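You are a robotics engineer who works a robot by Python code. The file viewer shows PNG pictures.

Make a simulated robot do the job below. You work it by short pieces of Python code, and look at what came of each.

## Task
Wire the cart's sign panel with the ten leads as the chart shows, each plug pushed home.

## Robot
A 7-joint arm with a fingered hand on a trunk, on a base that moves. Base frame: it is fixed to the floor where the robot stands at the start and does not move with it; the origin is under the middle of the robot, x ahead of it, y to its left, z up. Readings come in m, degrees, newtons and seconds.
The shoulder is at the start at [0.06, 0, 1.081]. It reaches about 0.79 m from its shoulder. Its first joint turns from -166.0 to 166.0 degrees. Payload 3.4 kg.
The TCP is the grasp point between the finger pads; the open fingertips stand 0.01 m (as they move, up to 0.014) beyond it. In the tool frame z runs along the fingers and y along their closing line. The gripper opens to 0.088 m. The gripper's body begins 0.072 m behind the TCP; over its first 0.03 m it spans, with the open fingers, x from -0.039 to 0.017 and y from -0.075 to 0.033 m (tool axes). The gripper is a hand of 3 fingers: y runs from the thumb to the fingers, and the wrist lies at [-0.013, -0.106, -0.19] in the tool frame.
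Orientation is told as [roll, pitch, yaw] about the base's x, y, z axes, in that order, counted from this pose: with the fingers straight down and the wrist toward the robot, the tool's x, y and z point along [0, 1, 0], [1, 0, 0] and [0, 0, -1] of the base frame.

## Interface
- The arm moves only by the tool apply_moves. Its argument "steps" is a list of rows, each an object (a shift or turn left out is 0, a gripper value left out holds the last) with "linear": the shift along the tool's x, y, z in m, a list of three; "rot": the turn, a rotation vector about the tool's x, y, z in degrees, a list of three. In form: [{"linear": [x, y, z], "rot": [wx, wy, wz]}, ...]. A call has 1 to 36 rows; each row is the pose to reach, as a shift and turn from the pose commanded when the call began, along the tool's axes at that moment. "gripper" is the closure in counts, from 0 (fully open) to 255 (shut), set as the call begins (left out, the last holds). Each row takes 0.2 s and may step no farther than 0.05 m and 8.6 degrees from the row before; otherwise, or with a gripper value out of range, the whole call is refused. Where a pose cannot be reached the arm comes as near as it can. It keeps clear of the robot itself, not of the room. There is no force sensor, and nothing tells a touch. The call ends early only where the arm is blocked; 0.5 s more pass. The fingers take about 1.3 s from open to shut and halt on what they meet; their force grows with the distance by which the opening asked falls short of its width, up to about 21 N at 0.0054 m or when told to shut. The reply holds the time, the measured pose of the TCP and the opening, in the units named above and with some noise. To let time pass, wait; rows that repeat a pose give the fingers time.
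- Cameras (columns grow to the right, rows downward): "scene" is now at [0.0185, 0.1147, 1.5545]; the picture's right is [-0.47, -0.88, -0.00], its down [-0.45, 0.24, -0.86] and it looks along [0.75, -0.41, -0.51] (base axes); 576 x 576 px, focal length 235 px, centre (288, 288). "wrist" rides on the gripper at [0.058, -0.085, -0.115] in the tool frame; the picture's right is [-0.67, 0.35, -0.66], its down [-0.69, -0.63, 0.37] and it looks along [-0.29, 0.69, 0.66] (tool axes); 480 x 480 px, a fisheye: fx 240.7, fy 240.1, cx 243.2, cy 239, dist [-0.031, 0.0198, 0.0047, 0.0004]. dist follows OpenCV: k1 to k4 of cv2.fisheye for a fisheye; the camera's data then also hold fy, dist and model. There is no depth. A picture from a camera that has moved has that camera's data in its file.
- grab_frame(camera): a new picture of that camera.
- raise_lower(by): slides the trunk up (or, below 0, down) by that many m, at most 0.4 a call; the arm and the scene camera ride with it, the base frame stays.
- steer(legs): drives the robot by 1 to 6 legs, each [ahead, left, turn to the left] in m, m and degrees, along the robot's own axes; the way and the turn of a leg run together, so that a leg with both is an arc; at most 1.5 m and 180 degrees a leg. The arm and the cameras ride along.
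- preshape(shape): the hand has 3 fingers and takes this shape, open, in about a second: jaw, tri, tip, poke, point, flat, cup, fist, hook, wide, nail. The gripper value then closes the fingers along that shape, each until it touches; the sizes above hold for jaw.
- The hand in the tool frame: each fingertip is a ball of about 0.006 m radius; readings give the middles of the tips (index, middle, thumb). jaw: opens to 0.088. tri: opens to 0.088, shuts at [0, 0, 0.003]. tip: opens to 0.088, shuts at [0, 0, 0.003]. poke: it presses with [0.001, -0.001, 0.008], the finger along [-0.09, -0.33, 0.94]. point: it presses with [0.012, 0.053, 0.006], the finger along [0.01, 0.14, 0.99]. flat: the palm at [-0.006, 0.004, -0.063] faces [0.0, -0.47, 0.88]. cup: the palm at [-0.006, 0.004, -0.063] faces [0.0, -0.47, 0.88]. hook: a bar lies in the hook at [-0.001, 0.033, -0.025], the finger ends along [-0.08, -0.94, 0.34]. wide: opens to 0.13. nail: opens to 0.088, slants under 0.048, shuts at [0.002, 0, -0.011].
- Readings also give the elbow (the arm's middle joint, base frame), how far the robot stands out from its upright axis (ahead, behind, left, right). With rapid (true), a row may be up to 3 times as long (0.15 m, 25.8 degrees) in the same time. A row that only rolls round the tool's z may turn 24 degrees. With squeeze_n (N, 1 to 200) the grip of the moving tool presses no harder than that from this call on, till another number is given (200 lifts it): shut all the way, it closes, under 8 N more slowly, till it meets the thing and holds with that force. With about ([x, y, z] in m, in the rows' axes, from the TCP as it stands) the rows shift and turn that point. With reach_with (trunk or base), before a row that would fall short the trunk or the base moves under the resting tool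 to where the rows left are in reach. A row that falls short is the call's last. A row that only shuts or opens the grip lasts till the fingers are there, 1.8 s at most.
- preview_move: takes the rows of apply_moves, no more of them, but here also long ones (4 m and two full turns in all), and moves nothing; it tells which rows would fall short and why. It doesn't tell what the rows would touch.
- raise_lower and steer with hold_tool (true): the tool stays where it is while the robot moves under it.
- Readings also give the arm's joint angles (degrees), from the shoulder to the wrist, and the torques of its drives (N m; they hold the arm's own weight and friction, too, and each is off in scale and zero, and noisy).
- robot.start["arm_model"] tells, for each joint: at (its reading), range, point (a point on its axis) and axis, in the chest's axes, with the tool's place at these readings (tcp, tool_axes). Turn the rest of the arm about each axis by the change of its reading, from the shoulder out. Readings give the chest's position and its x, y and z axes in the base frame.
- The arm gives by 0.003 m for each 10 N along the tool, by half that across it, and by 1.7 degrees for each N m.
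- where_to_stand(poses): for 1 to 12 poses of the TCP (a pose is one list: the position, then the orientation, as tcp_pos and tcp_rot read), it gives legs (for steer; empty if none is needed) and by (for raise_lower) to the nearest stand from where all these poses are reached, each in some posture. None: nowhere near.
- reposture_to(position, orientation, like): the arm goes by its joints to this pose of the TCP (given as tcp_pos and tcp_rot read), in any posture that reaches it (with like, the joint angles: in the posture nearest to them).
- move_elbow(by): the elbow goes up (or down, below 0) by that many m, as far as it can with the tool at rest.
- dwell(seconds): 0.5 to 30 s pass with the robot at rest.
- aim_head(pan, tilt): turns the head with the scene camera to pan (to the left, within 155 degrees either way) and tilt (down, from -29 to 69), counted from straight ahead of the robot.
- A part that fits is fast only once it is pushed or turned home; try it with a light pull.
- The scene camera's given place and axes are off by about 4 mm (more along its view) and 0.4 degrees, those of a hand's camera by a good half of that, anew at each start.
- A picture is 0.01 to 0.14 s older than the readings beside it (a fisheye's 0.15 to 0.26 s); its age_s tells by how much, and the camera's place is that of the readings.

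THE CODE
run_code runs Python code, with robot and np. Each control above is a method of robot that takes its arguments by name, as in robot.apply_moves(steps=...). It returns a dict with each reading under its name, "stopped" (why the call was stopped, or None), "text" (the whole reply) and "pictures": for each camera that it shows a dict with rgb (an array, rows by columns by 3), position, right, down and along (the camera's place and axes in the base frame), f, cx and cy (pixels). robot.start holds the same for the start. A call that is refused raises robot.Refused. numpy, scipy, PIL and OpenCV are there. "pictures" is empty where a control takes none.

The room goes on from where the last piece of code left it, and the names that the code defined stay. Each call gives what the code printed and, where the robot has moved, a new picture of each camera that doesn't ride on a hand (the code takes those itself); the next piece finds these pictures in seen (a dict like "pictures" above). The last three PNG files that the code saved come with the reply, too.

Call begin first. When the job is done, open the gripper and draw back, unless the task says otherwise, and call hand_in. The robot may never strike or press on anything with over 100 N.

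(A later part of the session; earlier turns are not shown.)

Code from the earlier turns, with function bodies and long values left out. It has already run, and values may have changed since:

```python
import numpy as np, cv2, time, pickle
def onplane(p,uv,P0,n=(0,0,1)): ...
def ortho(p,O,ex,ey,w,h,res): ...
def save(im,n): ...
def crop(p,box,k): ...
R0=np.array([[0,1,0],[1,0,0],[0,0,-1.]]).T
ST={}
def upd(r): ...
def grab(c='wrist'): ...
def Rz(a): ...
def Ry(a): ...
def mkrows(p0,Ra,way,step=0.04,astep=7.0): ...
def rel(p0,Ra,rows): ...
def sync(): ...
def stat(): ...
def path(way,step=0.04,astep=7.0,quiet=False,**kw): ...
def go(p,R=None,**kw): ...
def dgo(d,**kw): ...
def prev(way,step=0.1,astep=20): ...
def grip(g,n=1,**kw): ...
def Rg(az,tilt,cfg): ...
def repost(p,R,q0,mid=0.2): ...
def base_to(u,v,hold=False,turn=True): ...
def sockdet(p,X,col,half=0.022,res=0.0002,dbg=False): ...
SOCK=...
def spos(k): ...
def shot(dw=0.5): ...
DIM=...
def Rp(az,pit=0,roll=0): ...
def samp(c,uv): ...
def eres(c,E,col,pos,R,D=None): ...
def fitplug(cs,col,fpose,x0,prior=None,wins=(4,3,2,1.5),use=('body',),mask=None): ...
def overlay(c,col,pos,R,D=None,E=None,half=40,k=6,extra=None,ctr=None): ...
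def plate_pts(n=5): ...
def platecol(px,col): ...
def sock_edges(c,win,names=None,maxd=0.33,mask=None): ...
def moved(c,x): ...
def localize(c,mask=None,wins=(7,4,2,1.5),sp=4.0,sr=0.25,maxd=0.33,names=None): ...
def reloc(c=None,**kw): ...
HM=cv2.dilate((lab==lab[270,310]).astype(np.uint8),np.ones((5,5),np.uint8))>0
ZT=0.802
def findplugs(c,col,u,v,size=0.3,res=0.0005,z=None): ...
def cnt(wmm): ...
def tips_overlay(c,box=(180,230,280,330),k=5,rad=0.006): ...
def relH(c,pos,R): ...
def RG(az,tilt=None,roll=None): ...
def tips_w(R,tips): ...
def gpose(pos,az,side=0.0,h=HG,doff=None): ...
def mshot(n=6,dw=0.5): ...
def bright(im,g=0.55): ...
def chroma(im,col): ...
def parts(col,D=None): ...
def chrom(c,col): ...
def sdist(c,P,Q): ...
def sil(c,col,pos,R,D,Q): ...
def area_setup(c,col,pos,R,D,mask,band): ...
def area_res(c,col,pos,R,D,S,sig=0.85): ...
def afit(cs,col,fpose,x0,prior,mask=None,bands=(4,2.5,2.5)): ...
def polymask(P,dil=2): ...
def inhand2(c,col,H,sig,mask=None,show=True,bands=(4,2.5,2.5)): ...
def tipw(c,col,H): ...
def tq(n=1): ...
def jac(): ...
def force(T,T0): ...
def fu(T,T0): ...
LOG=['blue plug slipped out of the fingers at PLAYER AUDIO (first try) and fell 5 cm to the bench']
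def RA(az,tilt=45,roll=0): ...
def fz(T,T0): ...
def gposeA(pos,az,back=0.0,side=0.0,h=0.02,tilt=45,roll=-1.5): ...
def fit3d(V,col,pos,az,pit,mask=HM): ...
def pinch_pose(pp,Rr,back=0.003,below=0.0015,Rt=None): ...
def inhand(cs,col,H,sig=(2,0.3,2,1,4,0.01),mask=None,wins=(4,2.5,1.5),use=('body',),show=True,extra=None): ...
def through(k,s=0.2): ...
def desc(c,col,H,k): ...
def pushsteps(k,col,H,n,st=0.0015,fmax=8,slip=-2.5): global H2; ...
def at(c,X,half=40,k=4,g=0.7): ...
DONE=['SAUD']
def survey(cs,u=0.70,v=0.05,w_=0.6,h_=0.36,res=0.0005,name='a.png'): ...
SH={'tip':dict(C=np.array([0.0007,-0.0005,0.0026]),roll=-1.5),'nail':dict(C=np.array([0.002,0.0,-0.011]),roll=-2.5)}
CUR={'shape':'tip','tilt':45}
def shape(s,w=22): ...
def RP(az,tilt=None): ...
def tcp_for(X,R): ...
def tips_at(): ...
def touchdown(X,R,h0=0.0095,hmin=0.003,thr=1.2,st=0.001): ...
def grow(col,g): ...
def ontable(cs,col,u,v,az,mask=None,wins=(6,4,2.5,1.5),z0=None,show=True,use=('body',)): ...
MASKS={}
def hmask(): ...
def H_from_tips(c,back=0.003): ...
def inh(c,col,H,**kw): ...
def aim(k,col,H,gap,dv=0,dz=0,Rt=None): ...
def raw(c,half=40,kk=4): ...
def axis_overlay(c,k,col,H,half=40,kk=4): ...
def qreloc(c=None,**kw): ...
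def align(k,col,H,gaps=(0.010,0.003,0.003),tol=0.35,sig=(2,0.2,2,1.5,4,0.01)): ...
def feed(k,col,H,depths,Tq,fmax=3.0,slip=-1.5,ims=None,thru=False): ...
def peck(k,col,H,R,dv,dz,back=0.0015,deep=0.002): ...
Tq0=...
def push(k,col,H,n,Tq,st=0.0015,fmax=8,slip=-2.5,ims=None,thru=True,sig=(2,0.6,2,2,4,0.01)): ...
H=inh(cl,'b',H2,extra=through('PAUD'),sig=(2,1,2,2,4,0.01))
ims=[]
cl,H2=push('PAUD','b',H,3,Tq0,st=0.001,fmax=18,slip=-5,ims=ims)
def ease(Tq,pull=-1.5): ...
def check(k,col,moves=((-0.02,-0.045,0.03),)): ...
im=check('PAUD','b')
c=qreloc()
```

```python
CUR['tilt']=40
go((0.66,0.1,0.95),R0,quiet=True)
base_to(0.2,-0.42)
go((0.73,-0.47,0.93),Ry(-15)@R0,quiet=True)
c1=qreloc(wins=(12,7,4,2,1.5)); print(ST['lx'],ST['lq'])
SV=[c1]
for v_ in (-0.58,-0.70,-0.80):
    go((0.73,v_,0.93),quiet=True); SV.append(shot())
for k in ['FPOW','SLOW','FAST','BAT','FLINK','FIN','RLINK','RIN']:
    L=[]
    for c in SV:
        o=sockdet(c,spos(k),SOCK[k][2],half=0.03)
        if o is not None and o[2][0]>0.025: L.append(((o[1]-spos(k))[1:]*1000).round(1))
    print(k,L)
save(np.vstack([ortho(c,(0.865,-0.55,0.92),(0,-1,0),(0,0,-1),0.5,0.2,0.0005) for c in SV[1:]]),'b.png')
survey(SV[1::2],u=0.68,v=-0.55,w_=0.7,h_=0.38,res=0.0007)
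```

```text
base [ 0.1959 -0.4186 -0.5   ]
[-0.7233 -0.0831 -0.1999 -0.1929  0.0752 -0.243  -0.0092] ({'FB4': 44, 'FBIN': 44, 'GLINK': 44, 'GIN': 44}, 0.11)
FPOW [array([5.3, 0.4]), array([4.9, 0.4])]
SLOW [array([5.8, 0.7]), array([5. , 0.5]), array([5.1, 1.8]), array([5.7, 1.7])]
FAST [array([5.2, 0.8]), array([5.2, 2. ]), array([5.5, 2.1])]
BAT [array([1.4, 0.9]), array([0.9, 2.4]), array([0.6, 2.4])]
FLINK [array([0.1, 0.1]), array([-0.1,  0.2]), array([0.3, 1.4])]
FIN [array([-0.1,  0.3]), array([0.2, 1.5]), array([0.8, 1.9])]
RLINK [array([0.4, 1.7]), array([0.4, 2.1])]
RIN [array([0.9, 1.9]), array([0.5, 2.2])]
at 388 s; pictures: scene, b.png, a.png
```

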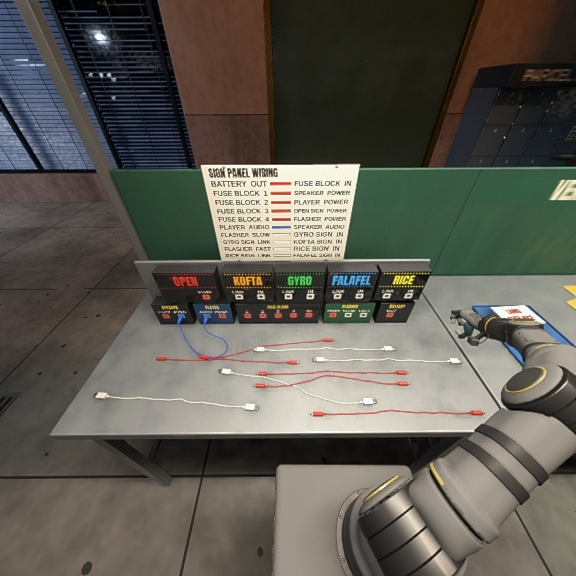

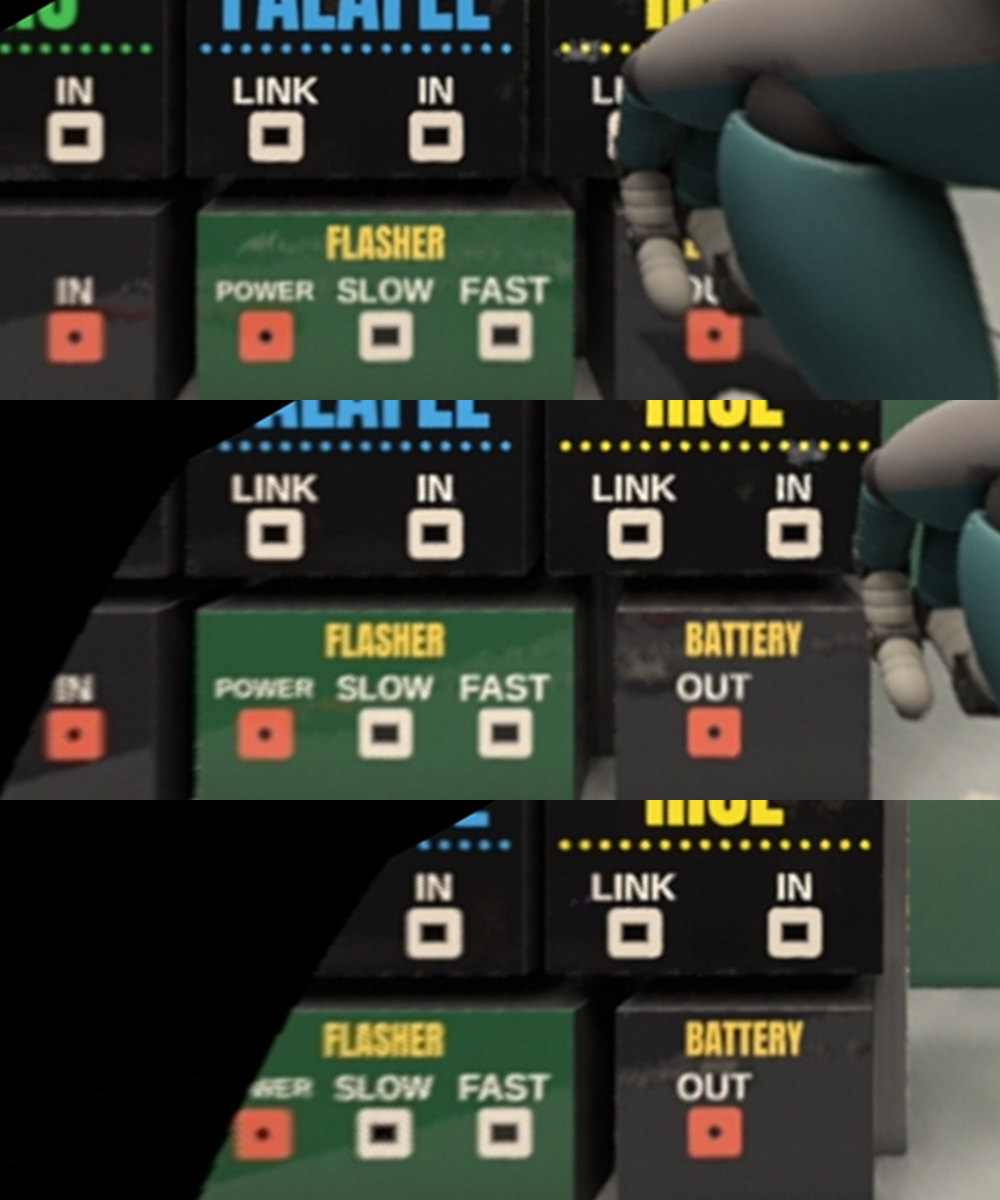

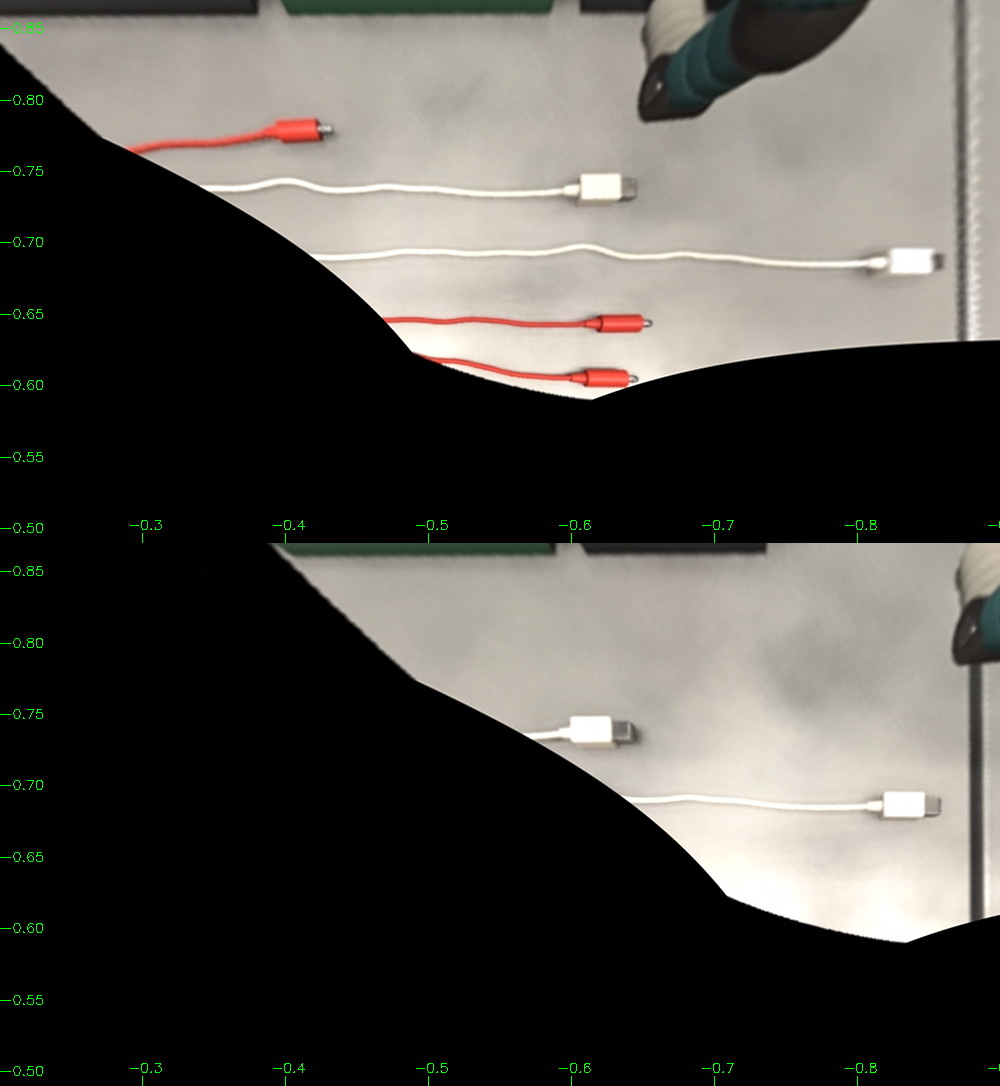

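```python
SOCK.update({'FPOW':(-0.433,0,'r'),'SLOW':(-0.493,0,'w'),'FAST':(-0.553,0,'w')}); UNSURE={'BAT'}
for c in SV[1:]:
    cl,x,q=localize(c,mask=HM); o=sockdet(cl,spos('BAT'),'r',half=0.03); print(x.round(1),q[1],None if o is None else (o[1]-spos('BAT'))*1000)
UNSURE=set()
lib18=r'''
def RP(az,tilt=None): return RA(az,CUR['tilt'] if tilt is None else tilt,SH[CUR['shape']]['roll'])
WID={'r':23,'b':23,'w':27}
def zp(col): return ZT+(0.0066 if col!='w' else DIM['w']['H']/2)
def pick(col,pos,az,tilt=None,flip=False,back=0.001,sq=6,side=0.0,wid=None,lift=0.016):
    """returns the plug's pose in the tool frame, or None"""
    def Rof(az): return RP(az+180 if flip else az,tilt)
    def Xof(pos,az): return pos-back*Rp(az)[:,0]+side*Rp(az)[:,1]
    w_=wid or WID[col]
    if abs(ST['r']['gripper_width']*1000-w_)>2.5: grip(cnt(w_))
    mk=MASKS[(CUR['shape'],'open')]
    R=Rof(az); X=Xof(pos,az); X[2]=ZT+0.026; go(tcp_for(X,R),R,quiet=True)
    c=qreloc(); pos,az=ontable(c,col,pos[0],pos[1],az,z0=zp(col),mask=mk); ims=[ST['ov']]
    R=Rof(az); X=Xof(pos,az); X[2]=ZT+0.0125; go(tcp_for(X,R),R,quiet=True,step=0.008)
    c=shot(); pos,az=ontable(c,col,pos[0],pos[1],az,z0=zp(col),mask=mk,wins=(4,2.5,1.5)); ims.append(ST['ov'])
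    R=Rof(az); X=Xof(pos,az)
    h=touchdown(X,R,h0=0.0085,thr=1.8)
    a=shot(); al=localize(a,mask=HM)[0]
    r=grip(255,squeeze_n=sq); b=shot(); ST['pb']=b; ST['pa']=al; ST['ppos']=(pos,az)
    dgo([0,0,lift],step=0.008,quiet=True); d=shot(); print('held w',b['r']['gripper_width'],d['r']['gripper_width'],d['r']['fingertips'][::2])
    ims+=[crop(x_,(190,235,270,315),4) for x_ in (a,b,d)]
    ST['pim']=np.hstack(ims); ST['pd']=d
    t=np.array(d['r']['fingertips']); C=(t[0]+t[2])/2; Rt=R.T@Rp(az)
    if d['r']['gripper_width']<0.002: print('MISSED'); return None
    return C+Rt[:,0]*back,Rt
'''
open('lib18.py','w').write(lib18); exec(lib18)
go((0.72,-0.5,0.93),R0,quiet=True); base_to(0.2,-0.28); grip(cnt(23))
go((0.76,-0.45,0.86),RP(90,0),quiet=True)
c=qreloc(wins=(12,7,4,2,1.5)); print(ST['lx'],ST['lq']); f=findplugs(c,'r',0.778,-0.408,size=0.12); print(f)
pos,az=ontable(c,'r',*f[0][:3])
H=pick('r',pos,az,tilt=0,flip=True); save(ST['pim'],'a.png')
```

```text
[-1.2  0.9 -0.1 -0.1 -0.  -0.4 -0. ] 0.11 None
[-1.6  0.2 -1.3 -0.   0.  -0.3  0. ] 0.11 [0.     0.2782 0.0915]
[-0.6 -0.4 -2.   0.   0.  -0.1  0. ] 0.12 [0.     0.2459 0.0354]
base [ 0.2007 -0.2791 -0.4   ]
[-1.3618 -0.1494 -1.4729 -0.1593  0.08   -0.4064 -0.0853] ({'FB2': 32, 'FB3': 44, 'FB4': 44, 'FBIN': 44, 'GIN': 44, 'FPOW': 44, 'FLINK': 44, 'FIN': 33}, 0.1)
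[(np.float64(0.7785), np.float64(-0.4077), np.float64(-86.1), 484)]
plug [ 0.7781 -0.409   0.8086] az -87.1 g -0.10 (63, 0.1)
plug [ 0.7781 -0.4088  0.8086] az -87.1 g -0.12 (49, 0.12)
plug [ 0.7779 -0.4083  0.8086] az -86.9 g -0.15 (61, 0.11)
touch at 3.5 [-0.4, -0.1, 0.2, 0.9, 1.9]
held w 0.0073 0.0074 [[0.003, 0.0077, -0.0105], [0.0018, -0.0127, -0.012]]
at 405 s; pictures: scene, a.png
```

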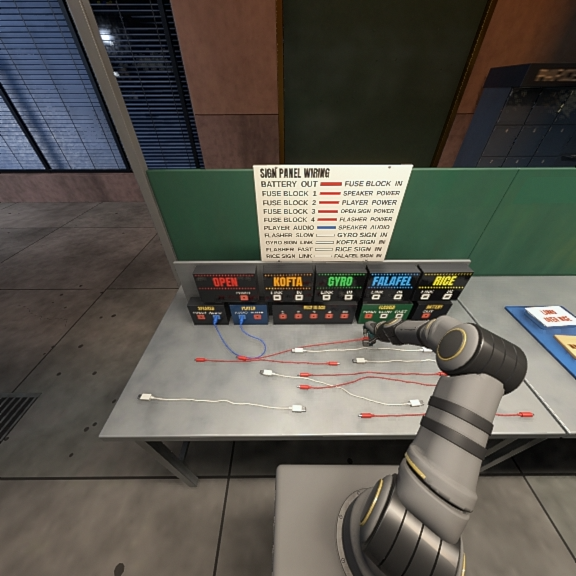

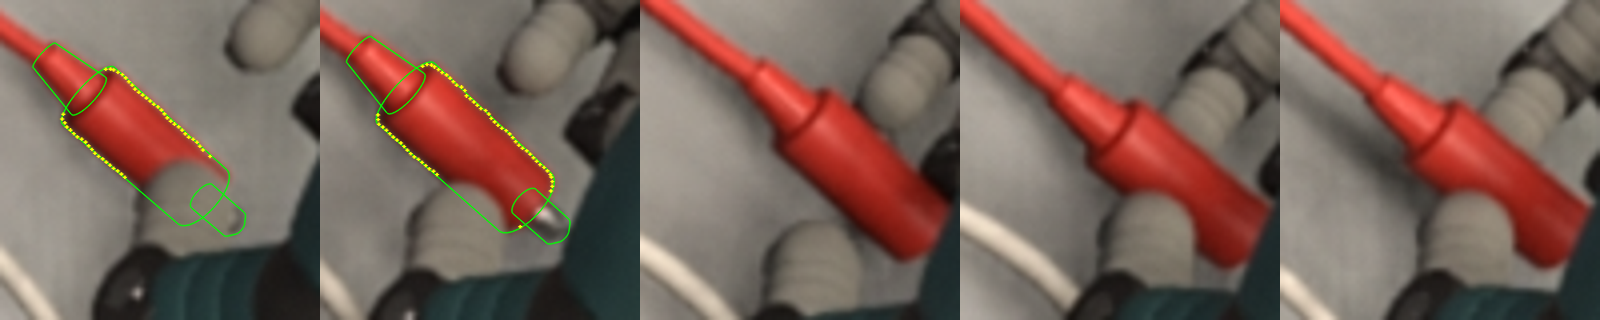

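```python
Rc=ST['cR'].copy()
way=[((0.76,-0.385,0.92),Rc),((0.74,-0.29,1.08),Ry(-20)@Rc),((0.72,-0.15,1.19),Ry(-35)@Rc),((0.71,-0.03,1.23),Ry(-40)@Rc),((0.70,-0.02,1.34),Ry(-40)@Rc)]
print(prev(way,step=0.3,astep=60))
path(way,step=0.025,astep=5); c=shot(1.0); print(c['r']['gripper_width']); save(c['rgb'],'w.png')
sc=grab('scene'); save(crop(sc,(120,130,420,400),3),'a.png')
```

```text
every row is in reach
fingertips at the last pose, as now bent (base frame): [[0.648, -0.257, 1.355], [0.612, -0.256, 1.377], [0.631, -0.253, 1.343]]
t 414.7 p [ 0.6972 -0.0254  1.3433] err mm [-2.7681 -5.4242  3.3   ] aerr [ 0.2 -0.1  0.9] w 0.0073 q [71.0, 4.5, 120.5, 83.0, -71.6, 49.5, 66.5]
0.0073
at 416 s; pictures: scene, w.png, a.png
```

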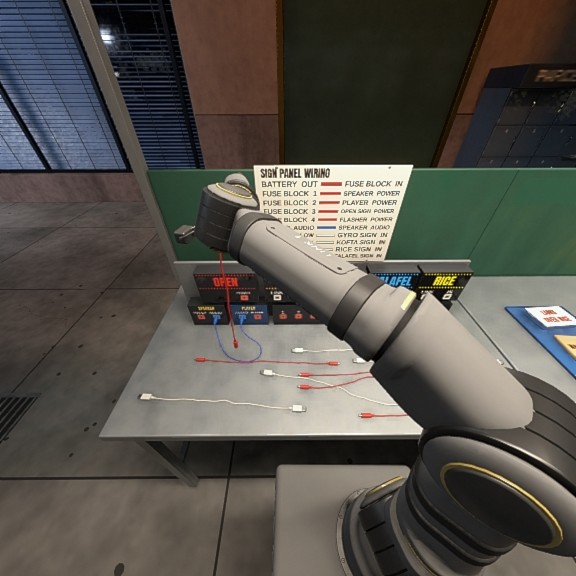

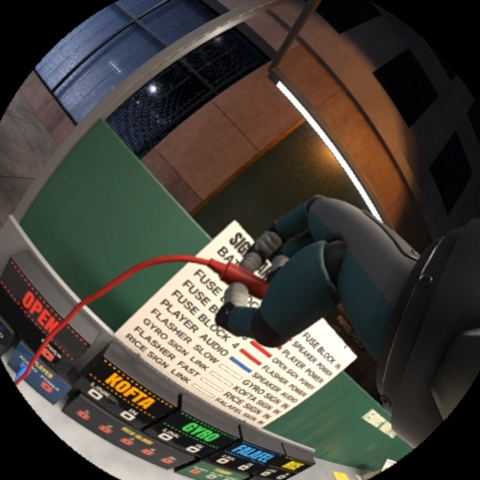

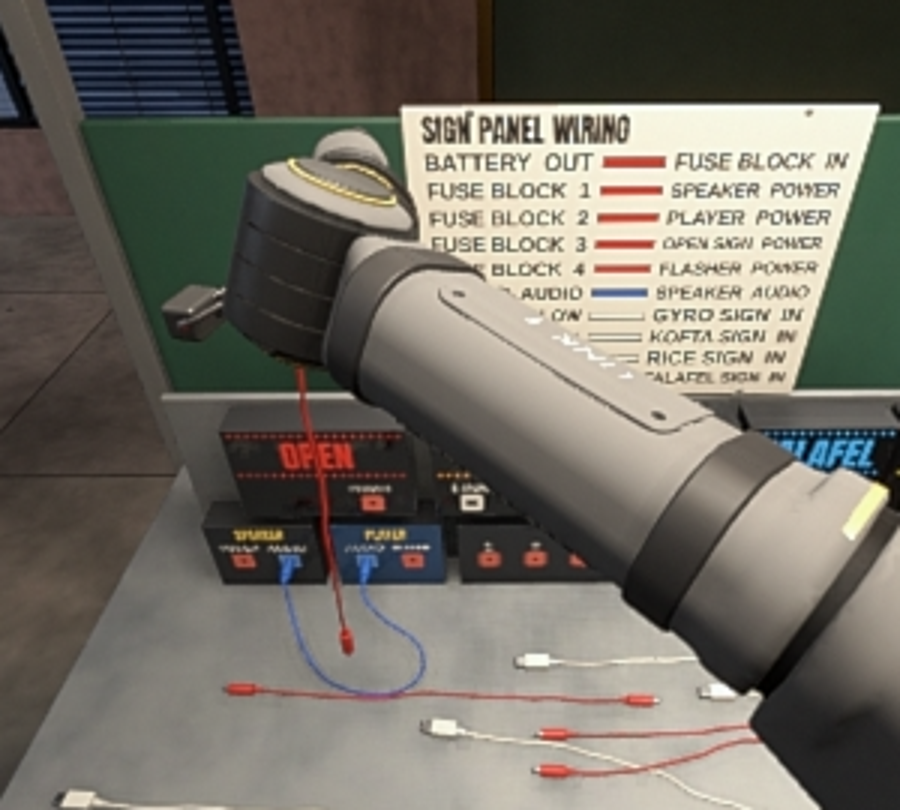

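```python
base_to(0.2,-0.55)
c=shot(3.0); sc=grab('scene'); print(ST['cp'])
def redblob(sc,box):
    im=sc['rgb'].astype(float)[box[1]:box[3],box[0]:box[2]]; m=(im[...,0]-im[...,1:].mean(-1)).clip(0); m=cv2.GaussianBlur(m,(0,0),1.5); y,x=np.unravel_index(m.argmax(),m.shape); return (x+box[0],y+box[1])
save(np.hstack([crop(sc,(150,220,350,420),4),cv2.resize(c['rgb'],(800,800))]),'a.png')
```

```text
base [ 0.1994 -0.5492 -0.4   ]
[ 0.6944 -0.2953  1.3415]
at 424 s; pictures: scene, a.png
```

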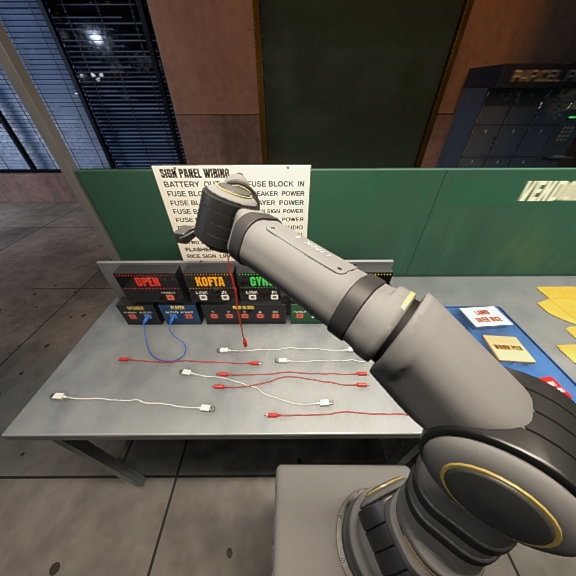

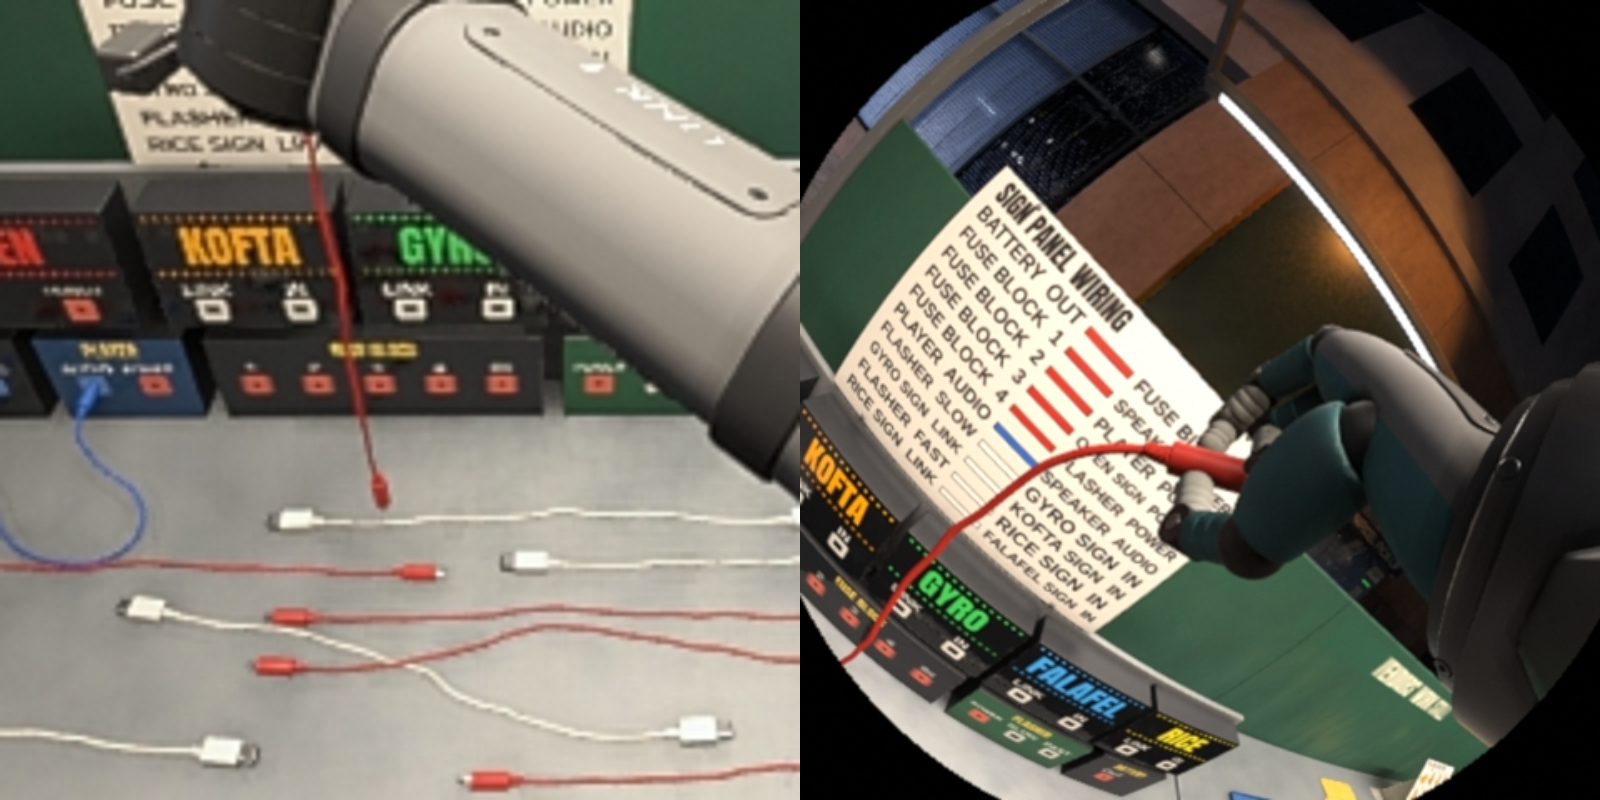

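```python
X=onplane(sc,(245.2,343),(0.685,0,0),(1,0,0)); off=X-ST['cp']; print(X,off)
z0=ZT+0.024-off[2]; u0=0.787-off[0]; v0=-0.285-off[1]; print(u0,v0,z0)
R1=Ry(-40)@Rc
way=[((u0,v0,z0+0.03),R1)]
path(way,step=0.015); c=shot(2.0)
way=[((u0,v0-0.01,z0-0.01),R1),((0.79,v0-0.07,z0-0.08),Ry(-35)@Rc),((0.785,v0-0.19,z0-0.22),Ry(-25)@Rc),((0.785,v0-0.30,z0-0.35),Ry(-10)@Rc),((0.78,-0.70,0.85),Rc)]
print(prev(way,step=0.3,astep=60))
path(way,step=0.02,astep=5)
sc=grab('scene'); c=shot(); print(c['r']['gripper_width'])
save(np.hstack([crop(sc,(200,220,400,420),4),cv2.resize(c['rgb'],(800,800))]),'a.png')
```

```text
[ 0.685  -0.2584  0.9173] [-0.0094  0.037  -0.4242]
0.7963957563402319 -0.32196039366046303 1.2502171281850005
t 427.1 p [ 0.7981 -0.3238  1.2825] err mm [ 1.6713 -1.8473  2.2829] aerr [ 0.   0.1 -0.2] w 0.0065 q [98.5, -18.3, 117.6, 79.6, -40.2, 22.1, 55.8]
every row is in reach
fingertips at the last pose, as now bent (base frame): [[0.504, -0.922, 0.861], [0.491, -0.929, 0.901], [0.485, -0.918, 0.861]]
t 436.4 p [ 0.7811 -0.7003  0.8522] err mm [ 1.1008 -0.3135  2.2   ] aerr [ 0.1 -0.2 -0.3] w 0.0066 q [157.7, -65.6, 116.9, 94.1, -69.9, -53.2, 92.3]
0.0065
at 437 s; pictures: scene, a.png
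```

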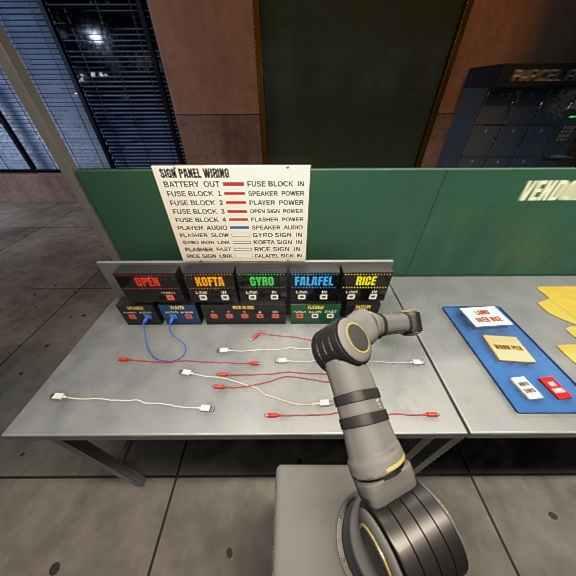

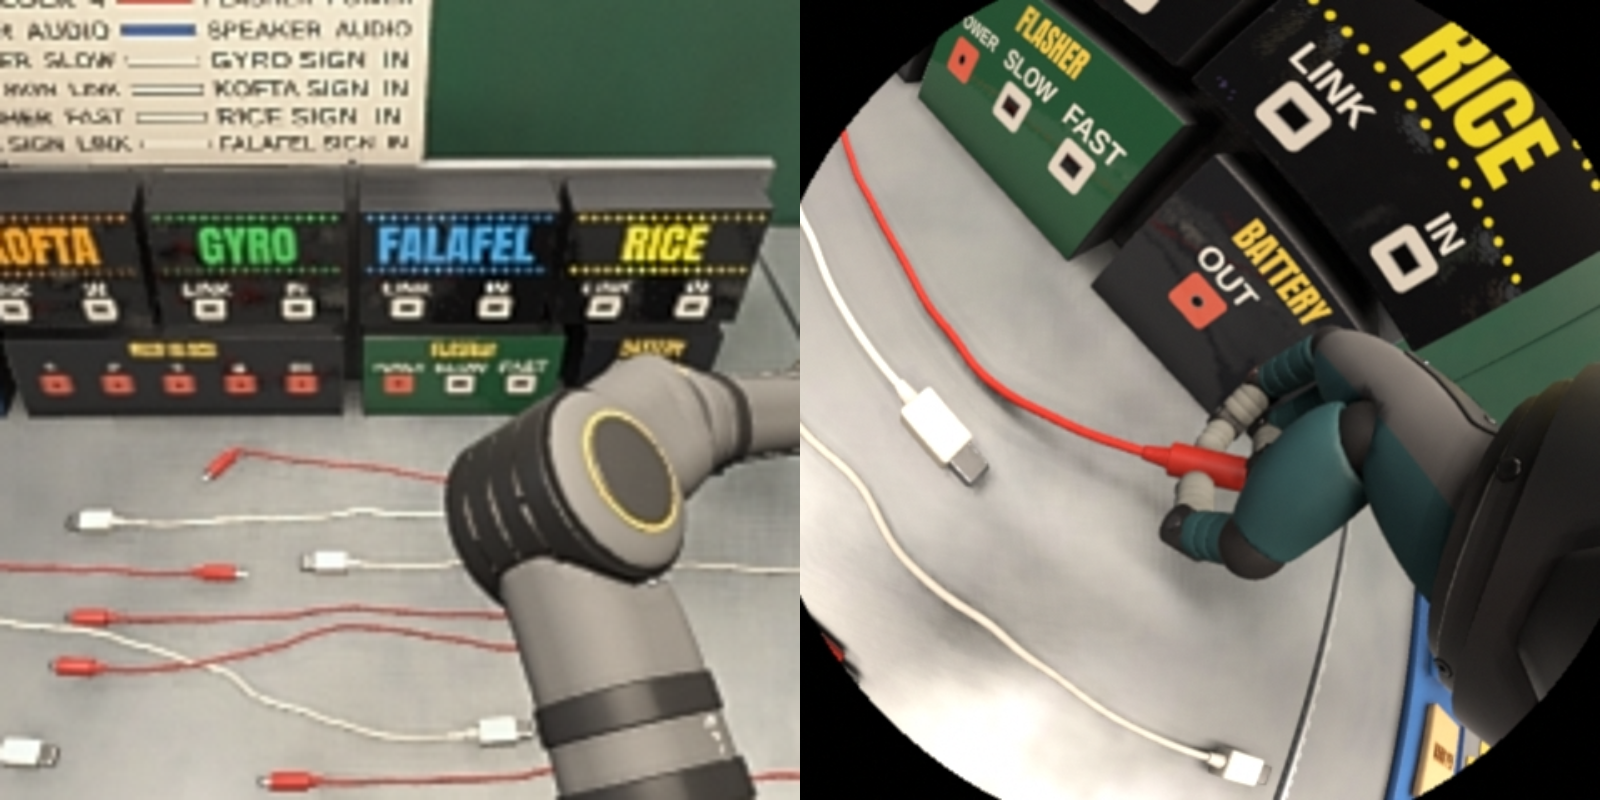

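```python
def setdown(u,v,R,w_=24,h=0.0062):
    go(tcp_for((u,v,ZT+0.014),R),R,quiet=True,step=0.015); go(tcp_for((u,v,ZT+h),R),R,quiet=True,step=0.005)
    grip(cnt(w_)); dgo([0,0,0.045],step=0.015,quiet=True)
c=qreloc(); print(ST['lx'])
way=[((0.765,-0.72,0.825),Rc),((0.755,-0.785,0.82),Rz(10)@Rc),((0.775,-0.785,0.82),Rz(60)@Rc),((0.785,-0.765,0.818),Rz(100)@Rc)]
print(prev(way,step=0.3,astep=60))
path(way,step=0.015,astep=5)
setdown(0.785,-0.765,ST['cR'])
c=qreloc(); print(findplugs(c,'r',0.78,-0.76,size=0.2)); save(c['rgb'],'w.png')
dgo([-0.06,0,0.08],quiet=True)
r=repost((0.68,-0.58,0.95),R0,[40,40,30,115,-60,20,40],mid=0.05)
```

```text
[-2.1873 -0.1744  1.3218 -0.2104 -0.1441 -0.7549 -0.1   ]
would fall short: row 2, 3, 4 (row 2: joint 1, 2 at its end (1 is at the shoulder); short by 0.034 m and 5.0 degrees; no clear posture reaches the last pose from here; it does with the base 0.2 m ahead and 0.0 to the left; with reach_with the robot looks for a place from which the rows are in reach)
fingertips at the last pose, as now bent (base frame): [[0.481, -0.979, 0.828], [0.489, -0.992, 0.867], [0.479, -1.0, 0.829]]
PATH SHORT t: 440.0
tcp_pos: [0.4631, -0.9661, 0.8225]
tcp_rot: [0.2, -2.4, -11.2]
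gripper_width: 0.0066
shape: nail
fingertips: [[0.0025, 0.0078, -0.0095], [-0.0072, -0.0017, -0.0495], [0.0014, -0.0132, -0.0121]]
joint angles: [164.0, -82.3, 106.7, 88.4, -57.2, -70.7, 88.0]
joint torques: [-0.43, 11.7, -5.18, -0.42, 0.49, -0.05, -0.04]
elbow: [0.3172, -0.6554, 1.093]
out of reach, approached as far as the arm can: row 6 (row 6: joint 1, 2 at its end (1 is at the shoulder); short by 0.008 m and 1.0 degrees)
joints allow a turn about the tool's z of: [60.0, 0.0]
trunk travel left (down, up): [-0.54, 0.05]
robot x, y, heading: [0.0017, -0.5842, -20.2]
stands out: [0.605, 0.273, 0.271, 0.271]
chest position: [0.0033, -0.5852, 1.0636]
chest axes: [[0.939, -0.3439, -0.0001], [0.3439, 0.939, -0.0004], [0.0002, 0.0003, 1.0]]
head pan, tilt: [0.0, 39.9]
t 440.0 p [ 0.763  -0.7521  0.8225] err mm [0. 0. 0.] aerr [0. 0. 0.] w 0.0066 q [164.0, -82.3, 106.7, 88.4, -57.2, -70.7, 88.0]
PATH SHORT t: 440.5
tcp_pos: [0.4642, -0.9661, 0.8216]
tcp_rot: [0.3, -2.4, -11.2]
gripper_width: 0.0066
shape: nail
fingertips: [[0.0025, 0.0078, -0.0095], [-0.0072, -0.0017, -0.0495], [0.0014, -0.0132, -0.0121]]
joint angles: [164.1, -82.3, 106.8, 88.0, -57.2, -70.6, 88.1]
joint torques: [0.23, 10.86, -5.23, -1.01, 0.37, 0.0, 0.04]
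elbow: [0.313, -0.6561, 1.088]
out of reach, approached as far as the arm can: row 1 (row 1: joint 1, 2 at its end (1 is at the shoulder); short by 0.009 m and 0.0 degrees)
joints allow a turn about the tool's z of: [60.0, 0.0]
trunk travel left (down, up): [-0.54, 0.05]
robot x, y, heading: [0.0017, -0.5842, -20.2]
stands out: [0.606, 0.273, 0.271, 0.271]
chest position: [0.0033, -0.5853, 1.0636]
chest axes: [[0.939, -0.3439, -0.0001], [0.3439, 0.939, -0.0003], [0.0002, 0.0003, 1.0]]
head pan, tilt: [0.0, 39.9]
PATH SHORT t: 441.2
tcp_pos: [0.4657, -0.9669, 0.8203]
tcp_rot: [0.0, -2.3, -11.2]
gripper_width: 0.0066
shape: nail
fingertips: [[0.0025, 0.0078, -0.0095], [-0.0072, -0.0017, -0.0495], [0.0014, -0.0132, -0.0121]]
joint angles: [164.0, -82.6, 106.8, 87.7, -57.1, -70.0, 88.2]
joint torques: [-0.37, 10.69, -5.37, -0.47, 0.48, 0.0, -0.03]
elbow: [0.3142, -0.6588, 1.0875]
out of reach, approached as far as the arm can: row 1 (row 1: joint 1, 2 at its end (1 is at the shoulder); short by 0.003 m and 0.0 degrees)
joints allow a turn about the tool's z of: [60.0, 0.0]
trunk travel left (down, up): [-0.54, 0.05]
robot x, y, heading: [0.0017, -0.5842, -20.2]
stands out: [0.608, 0.273, 0.271, 0.27]
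chest position: [0.0033, -0.5852, 1.0636]
chest axes: [[0.939, -0.3439, -0.0001], [0.3439, 0.939, -0.0004], [0.0002, 0.0003, 1.0]]
head pan, tilt: [0.0, 39.9]
[(np.float64(0.758), np.float64(-0.7561), np.float64(-89.8), 472)]
aim q [ 65.  11.  60. 126. -19.  12.   9.] 7.202576961776978e-17
t 449.0 p [ 0.6789 -0.5788  0.9504] err mm [-1.1196  1.2471  0.4   ] aerr [-0.1  0.  -0.1] w 0.0246 q [62.8, 11.2, 58.2, 125.7, -21.2, 12.2, 10.8]
at 449 s; pictures: scene, w.png
```

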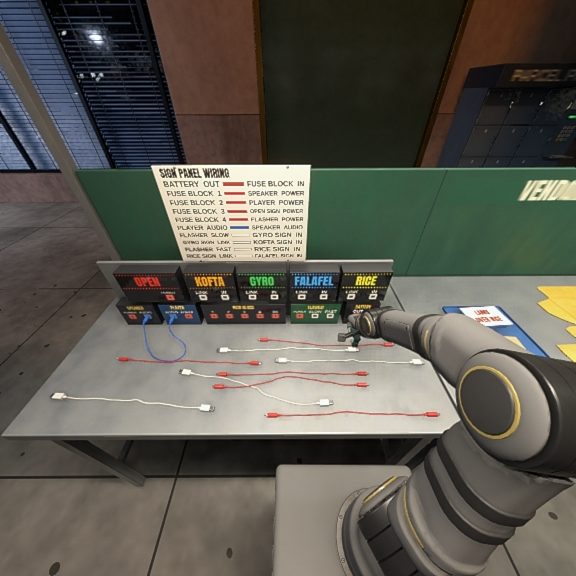

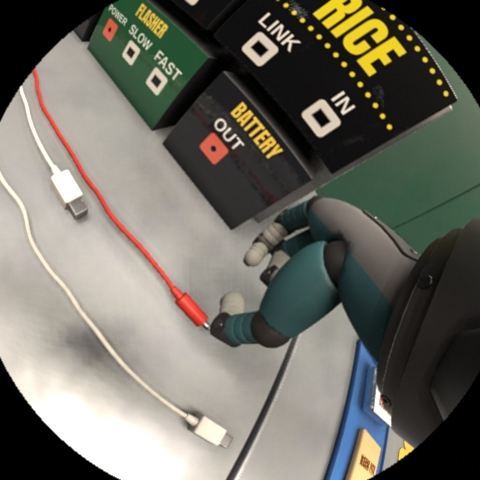

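```python
LOG.append('a red plug was let go about 2 cm over the bench when the arm met a joint limit')
lib19=r'''
class Short(Exception): pass
def path(way,step=0.04,astep=7.0,quiet=False,chk=None,**kw):
    rows=mkrows(ST['cp'],ST['cR'],way,step,astep)
    if chk or (chk is None and len(rows)>4):
        t=prev(way,step=0.3,astep=60)
        if 'every row is in reach' not in t: raise Short(t)
    while rows:
        ch,rows=rows[:36],rows[36:]
        r=upd(robot.apply_moves(steps=rel(ST['cp'],ST['cR'],ch),**kw))
        ST['cp'],ST['cR']=ch[-1][0].copy(),ch[-1][1].copy()
        if r.get('stopped') or np.linalg.norm(ST['p']-ST['cp'])>0.014 or 'out of reach' in r['text']:
            sync(); raise Short(r['text'])
    if not quiet: stat()
    return True
'''
open('lib19.py','w').write(lib19); exec(lib19)
go((0.745,-0.79,0.87),RP(90,0),quiet=True)
c=qreloc(wins=(10,6,4,2,1.5)); print(ST['lx'],ST['lq']); f=findplugs(c,'r',0.758,-0.756,size=0.12); print(f)
pos,az=ontable(c,'r',*f[0][:3])
H=pick('r',pos,az,tilt=0,flip=True,lift=0.008); Rc=ST['cR'].copy()
way=[(tcp_for((0.765,-0.755,0.818),Rz(30)@Rc),Rz(30)@Rc),(tcp_for((0.79,-0.742,0.816),Rz(68)@Rc),Rz(68)@Rc)]
path(way,step=0.015,astep=5)
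setdown(0.79,-0.742,ST['cR'],w_=22)
c=qreloc(); print(findplugs(c,'r',0.78,-0.75,size=0.2)); save(c['rgb'],'w.png')
```

```text
[-3.3998  1.8213 -1.0886 -0.3917  0.0359 -0.2056 -0.0574] ({'FAST': 44, 'BAT': 44, 'RLINK': 35, 'RIN': 44}, 0.08)
[(np.float64(0.7578), np.float64(-0.7555), np.float64(-90.7), 478)]
plug [ 0.7573 -0.757   0.8086] az -91.3 g -0.06 (61, 0.12)
plug [ 0.7575 -0.7571  0.8086] az -91.7 g -0.06 (48, 0.14)
plug [ 0.7566 -0.7559  0.8086] az -91.0 g -0.14 (62, 0.13)
touch at 2.5 [-0.1, -0.1, -0.0, 0.6, 0.4, 0.8]
held w 0.0093 0.0079 [[0.0033, 0.0076, -0.0101], [0.0023, -0.0123, -0.0117]]
Traceback (most recent call last):
  File "code68", line 25, in <module>
    path(way,step=0.015,astep=5)
    ~~~~^^^^^^^^^^^^^^^^^^^^^^^^
Short: would fall short: row 2 (row 2: the arm is stretched; short by 0.005 m and 7.0 degrees; no clear posture reaches the last pose from here; it does with the base 0.1 m ahead and 0.0 to the left; it does with the tool turned by [-20.0, -22.0, -1.0] degrees about the base axes; with reach_with the robot looks for a place from which the rows are in reach)
fingertips at the last pose, as now bent (base frame): [[0.499, -0.962, 0.816], [0.498, -0.977, 0.855], [0.485, -0.978, 0.817]]
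at 464 s; pictures: scene
```

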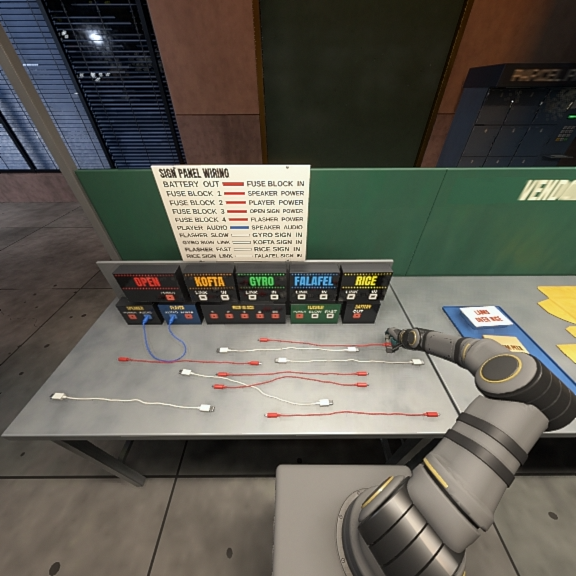

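```python
base_to(0.2,-0.72,hold=True); c=qreloc(); print(ST['lx'],c['r']['gripper_width'],tips_at())
path(way,step=0.015,astep=5)
setdown(0.79,-0.742,ST['cR'],w_=22)
c=qreloc(); print(findplugs(c,'r',0.78,-0.75,size=0.2)); save(c['rgb'],'w.png')
```

```text
base [ 0.2038 -0.7227 -0.3   ]
[-2.4181  1.2125 -1.551  -0.2052 -0.0336 -0.2505 -0.1154] 0.0076 [ 0.7569 -0.7568  0.8128]
t 473.3 p [ 0.7948 -0.7439  0.8053] err mm [ 2.7311 -1.5216  0.2895] aerr [ 0.3 -0.   0.1] w 0.008 q [47.1, 87.4, 70.9, 63.0, -39.7, 55.1, -70.9]
[(np.float64(0.7898), np.float64(-0.7494), np.float64(-63.9), 491)]
at 477 s; pictures: scene, w.png
```

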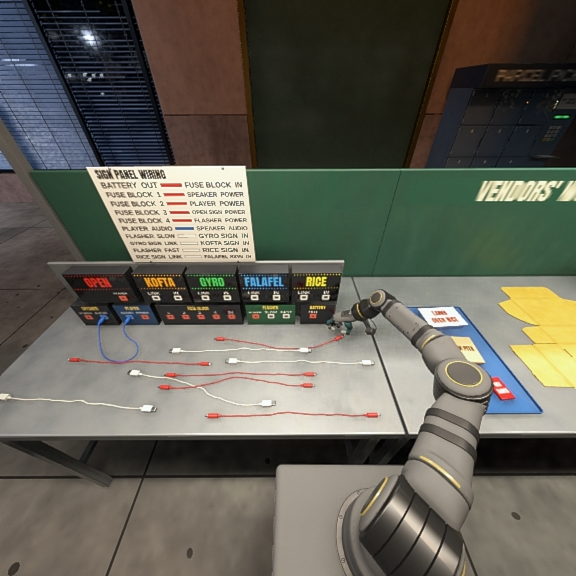

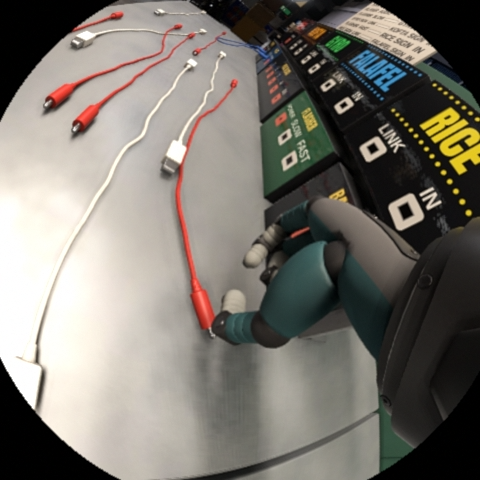

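```python
path([((0.74,-0.72,0.90),RP(120,0)),((0.70,-0.62,0.93),R0)],quiet=True)
base_to(0.2,-0.45)
go((0.76,-0.36,0.87),RP(92),quiet=True)
c=qreloc(wins=(10,6,4,2,1.5)); print(ST['lx'],ST['lq']); f=findplugs(c,'r',0.79,-0.31,size=0.14); print(f)
pos,az=ontable(c,'r',*f[0][:3]); save(crop(c,(0,0,480,480),2),'w.png'); stat()
```

```text
base [ 0.1975 -0.4521  0.    ]
[-1.5267  2.2905 -0.3743 -0.4059  0.1323 -0.2831 -0.075 ] ({'FB3': 44, 'FB4': 44, 'FBIN': 35, 'KIN': 44, 'GLINK': 44, 'GIN': 44, 'FLINK': 44, 'FIN': 37}, 0.11)
[(np.float64(0.7906), np.float64(-0.3029), np.float64(84.5), 535)]
plug [ 0.7902 -0.302   0.8086] az 86.9 g -0.04 (51, 0.08)
t 485.5 p [ 0.7605 -0.36    0.8691] err mm [ 2.0229 -2.2629 -0.5257] aerr [ 0.3 -0.1  0.3] w 0.022 q [55.9, 66.3, 61.8, 105.5, -39.6, 5.1, 18.7]
at 485 s; pictures: scene, w.png
```

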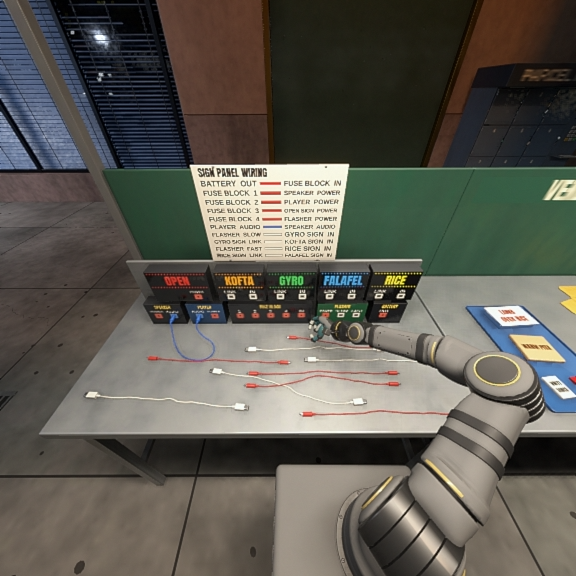

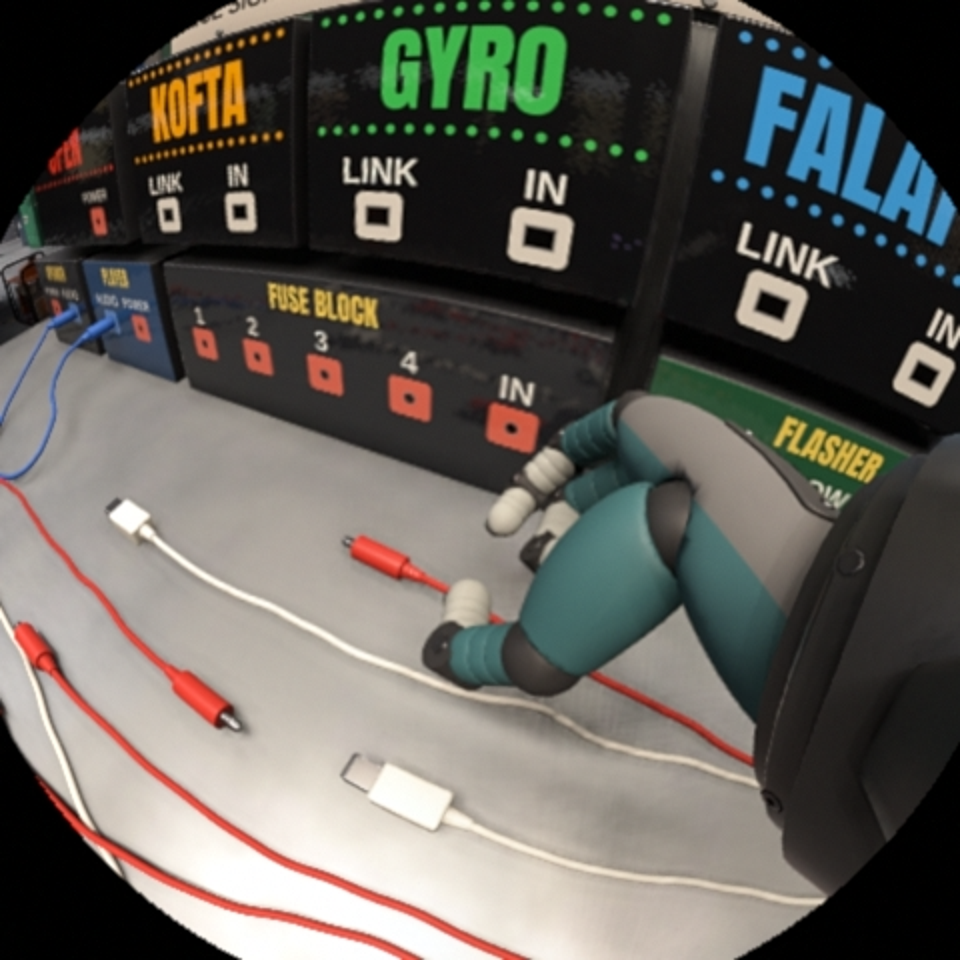

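```python
H=pick('r',pos,az); save(ST['pim'],'a.png')
Hd=inh(ST['pd'],'r',H,sig=(4,0.2,4,2,4,0.01),wins=(7,4,2.5,1.5))
way=[((0.78,-0.32,0.92),RP(87)),((0.77,-0.43,1.08),RP(65,55)),((0.77,-0.60,1.19),RP(35,65)),((0.77,-0.66,1.23),RP(20,70)),((0.77,-0.64,1.31),RP(10,70))]
path(way,step=0.025,astep=5); c=shot(1.0); print(c['r']['gripper_width'])
```

```text
plug [ 0.79   -0.3016  0.8086] az 87.0 g -0.07 (47, 0.1)
plug [ 0.7906 -0.3019  0.8086] az 87.0 g -0.04 (64, 0.11)
touch at 7.5 [2.0]
held w 0.007 0.007 [[0.0022, 0.0077, -0.0107], [0.0026, -0.0133, -0.0123]]
inhand [ 0.58  0.02 -1.83  0.37 -3.01 -0.   -0.47] (59, 0.14)
t 502.4 p [ 0.7729 -0.6431  1.3084] err mm [ 2.9366 -3.0964 -1.6   ] aerr [0.2 0.  0.1] w 0.0069 q [148.6, 2.7, 129.8, 92.5, -38.4, 16.9, 113.4]
0.0069
at 504 s; pictures: scene, a.png
```

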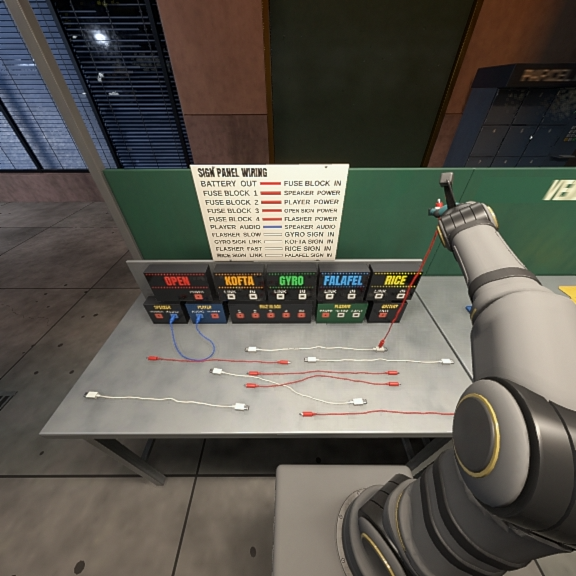

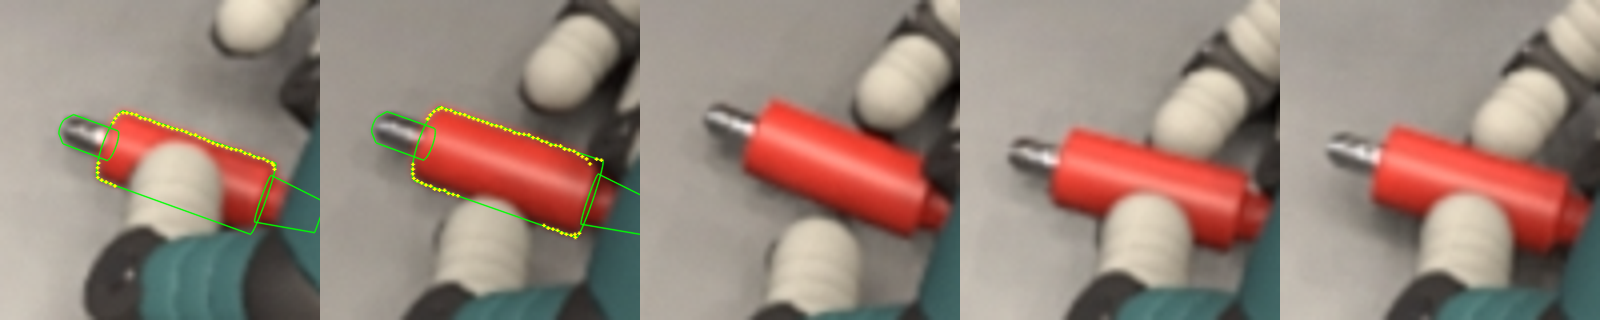

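```python
path([((0.80,-0.25,1.32),RP(10,70))],step=0.02)
r=upd(robot.move_elbow(by=-0.08)); print(r['elbow'],r['joint angles'])
c=shot(3.0); sc=grab('scene'); print(ST['cp'],c['r']['gripper_width'])
save(np.hstack([crop(sc,(180,220,380,420),4),cv2.resize(c['rgb'],(800,800))]),'a.png')
```

```text
t 510.8 p [ 0.8007 -0.2502  1.3187] err mm [ 0.6775 -0.17   -1.3   ] aerr [ 0. -0.  0.] w 0.0059 q [108.2, -32.6, 121.2, 58.6, -36.9, 58.3, 142.0]
[0.2486, -0.3435, 1.1978] [104.7, -62.1, 68.6, 58.6, 31.8, 57.0, 112.2]
[ 0.8  -0.25  1.32] 0.0059
at 516 s; pictures: scene, a.png
```

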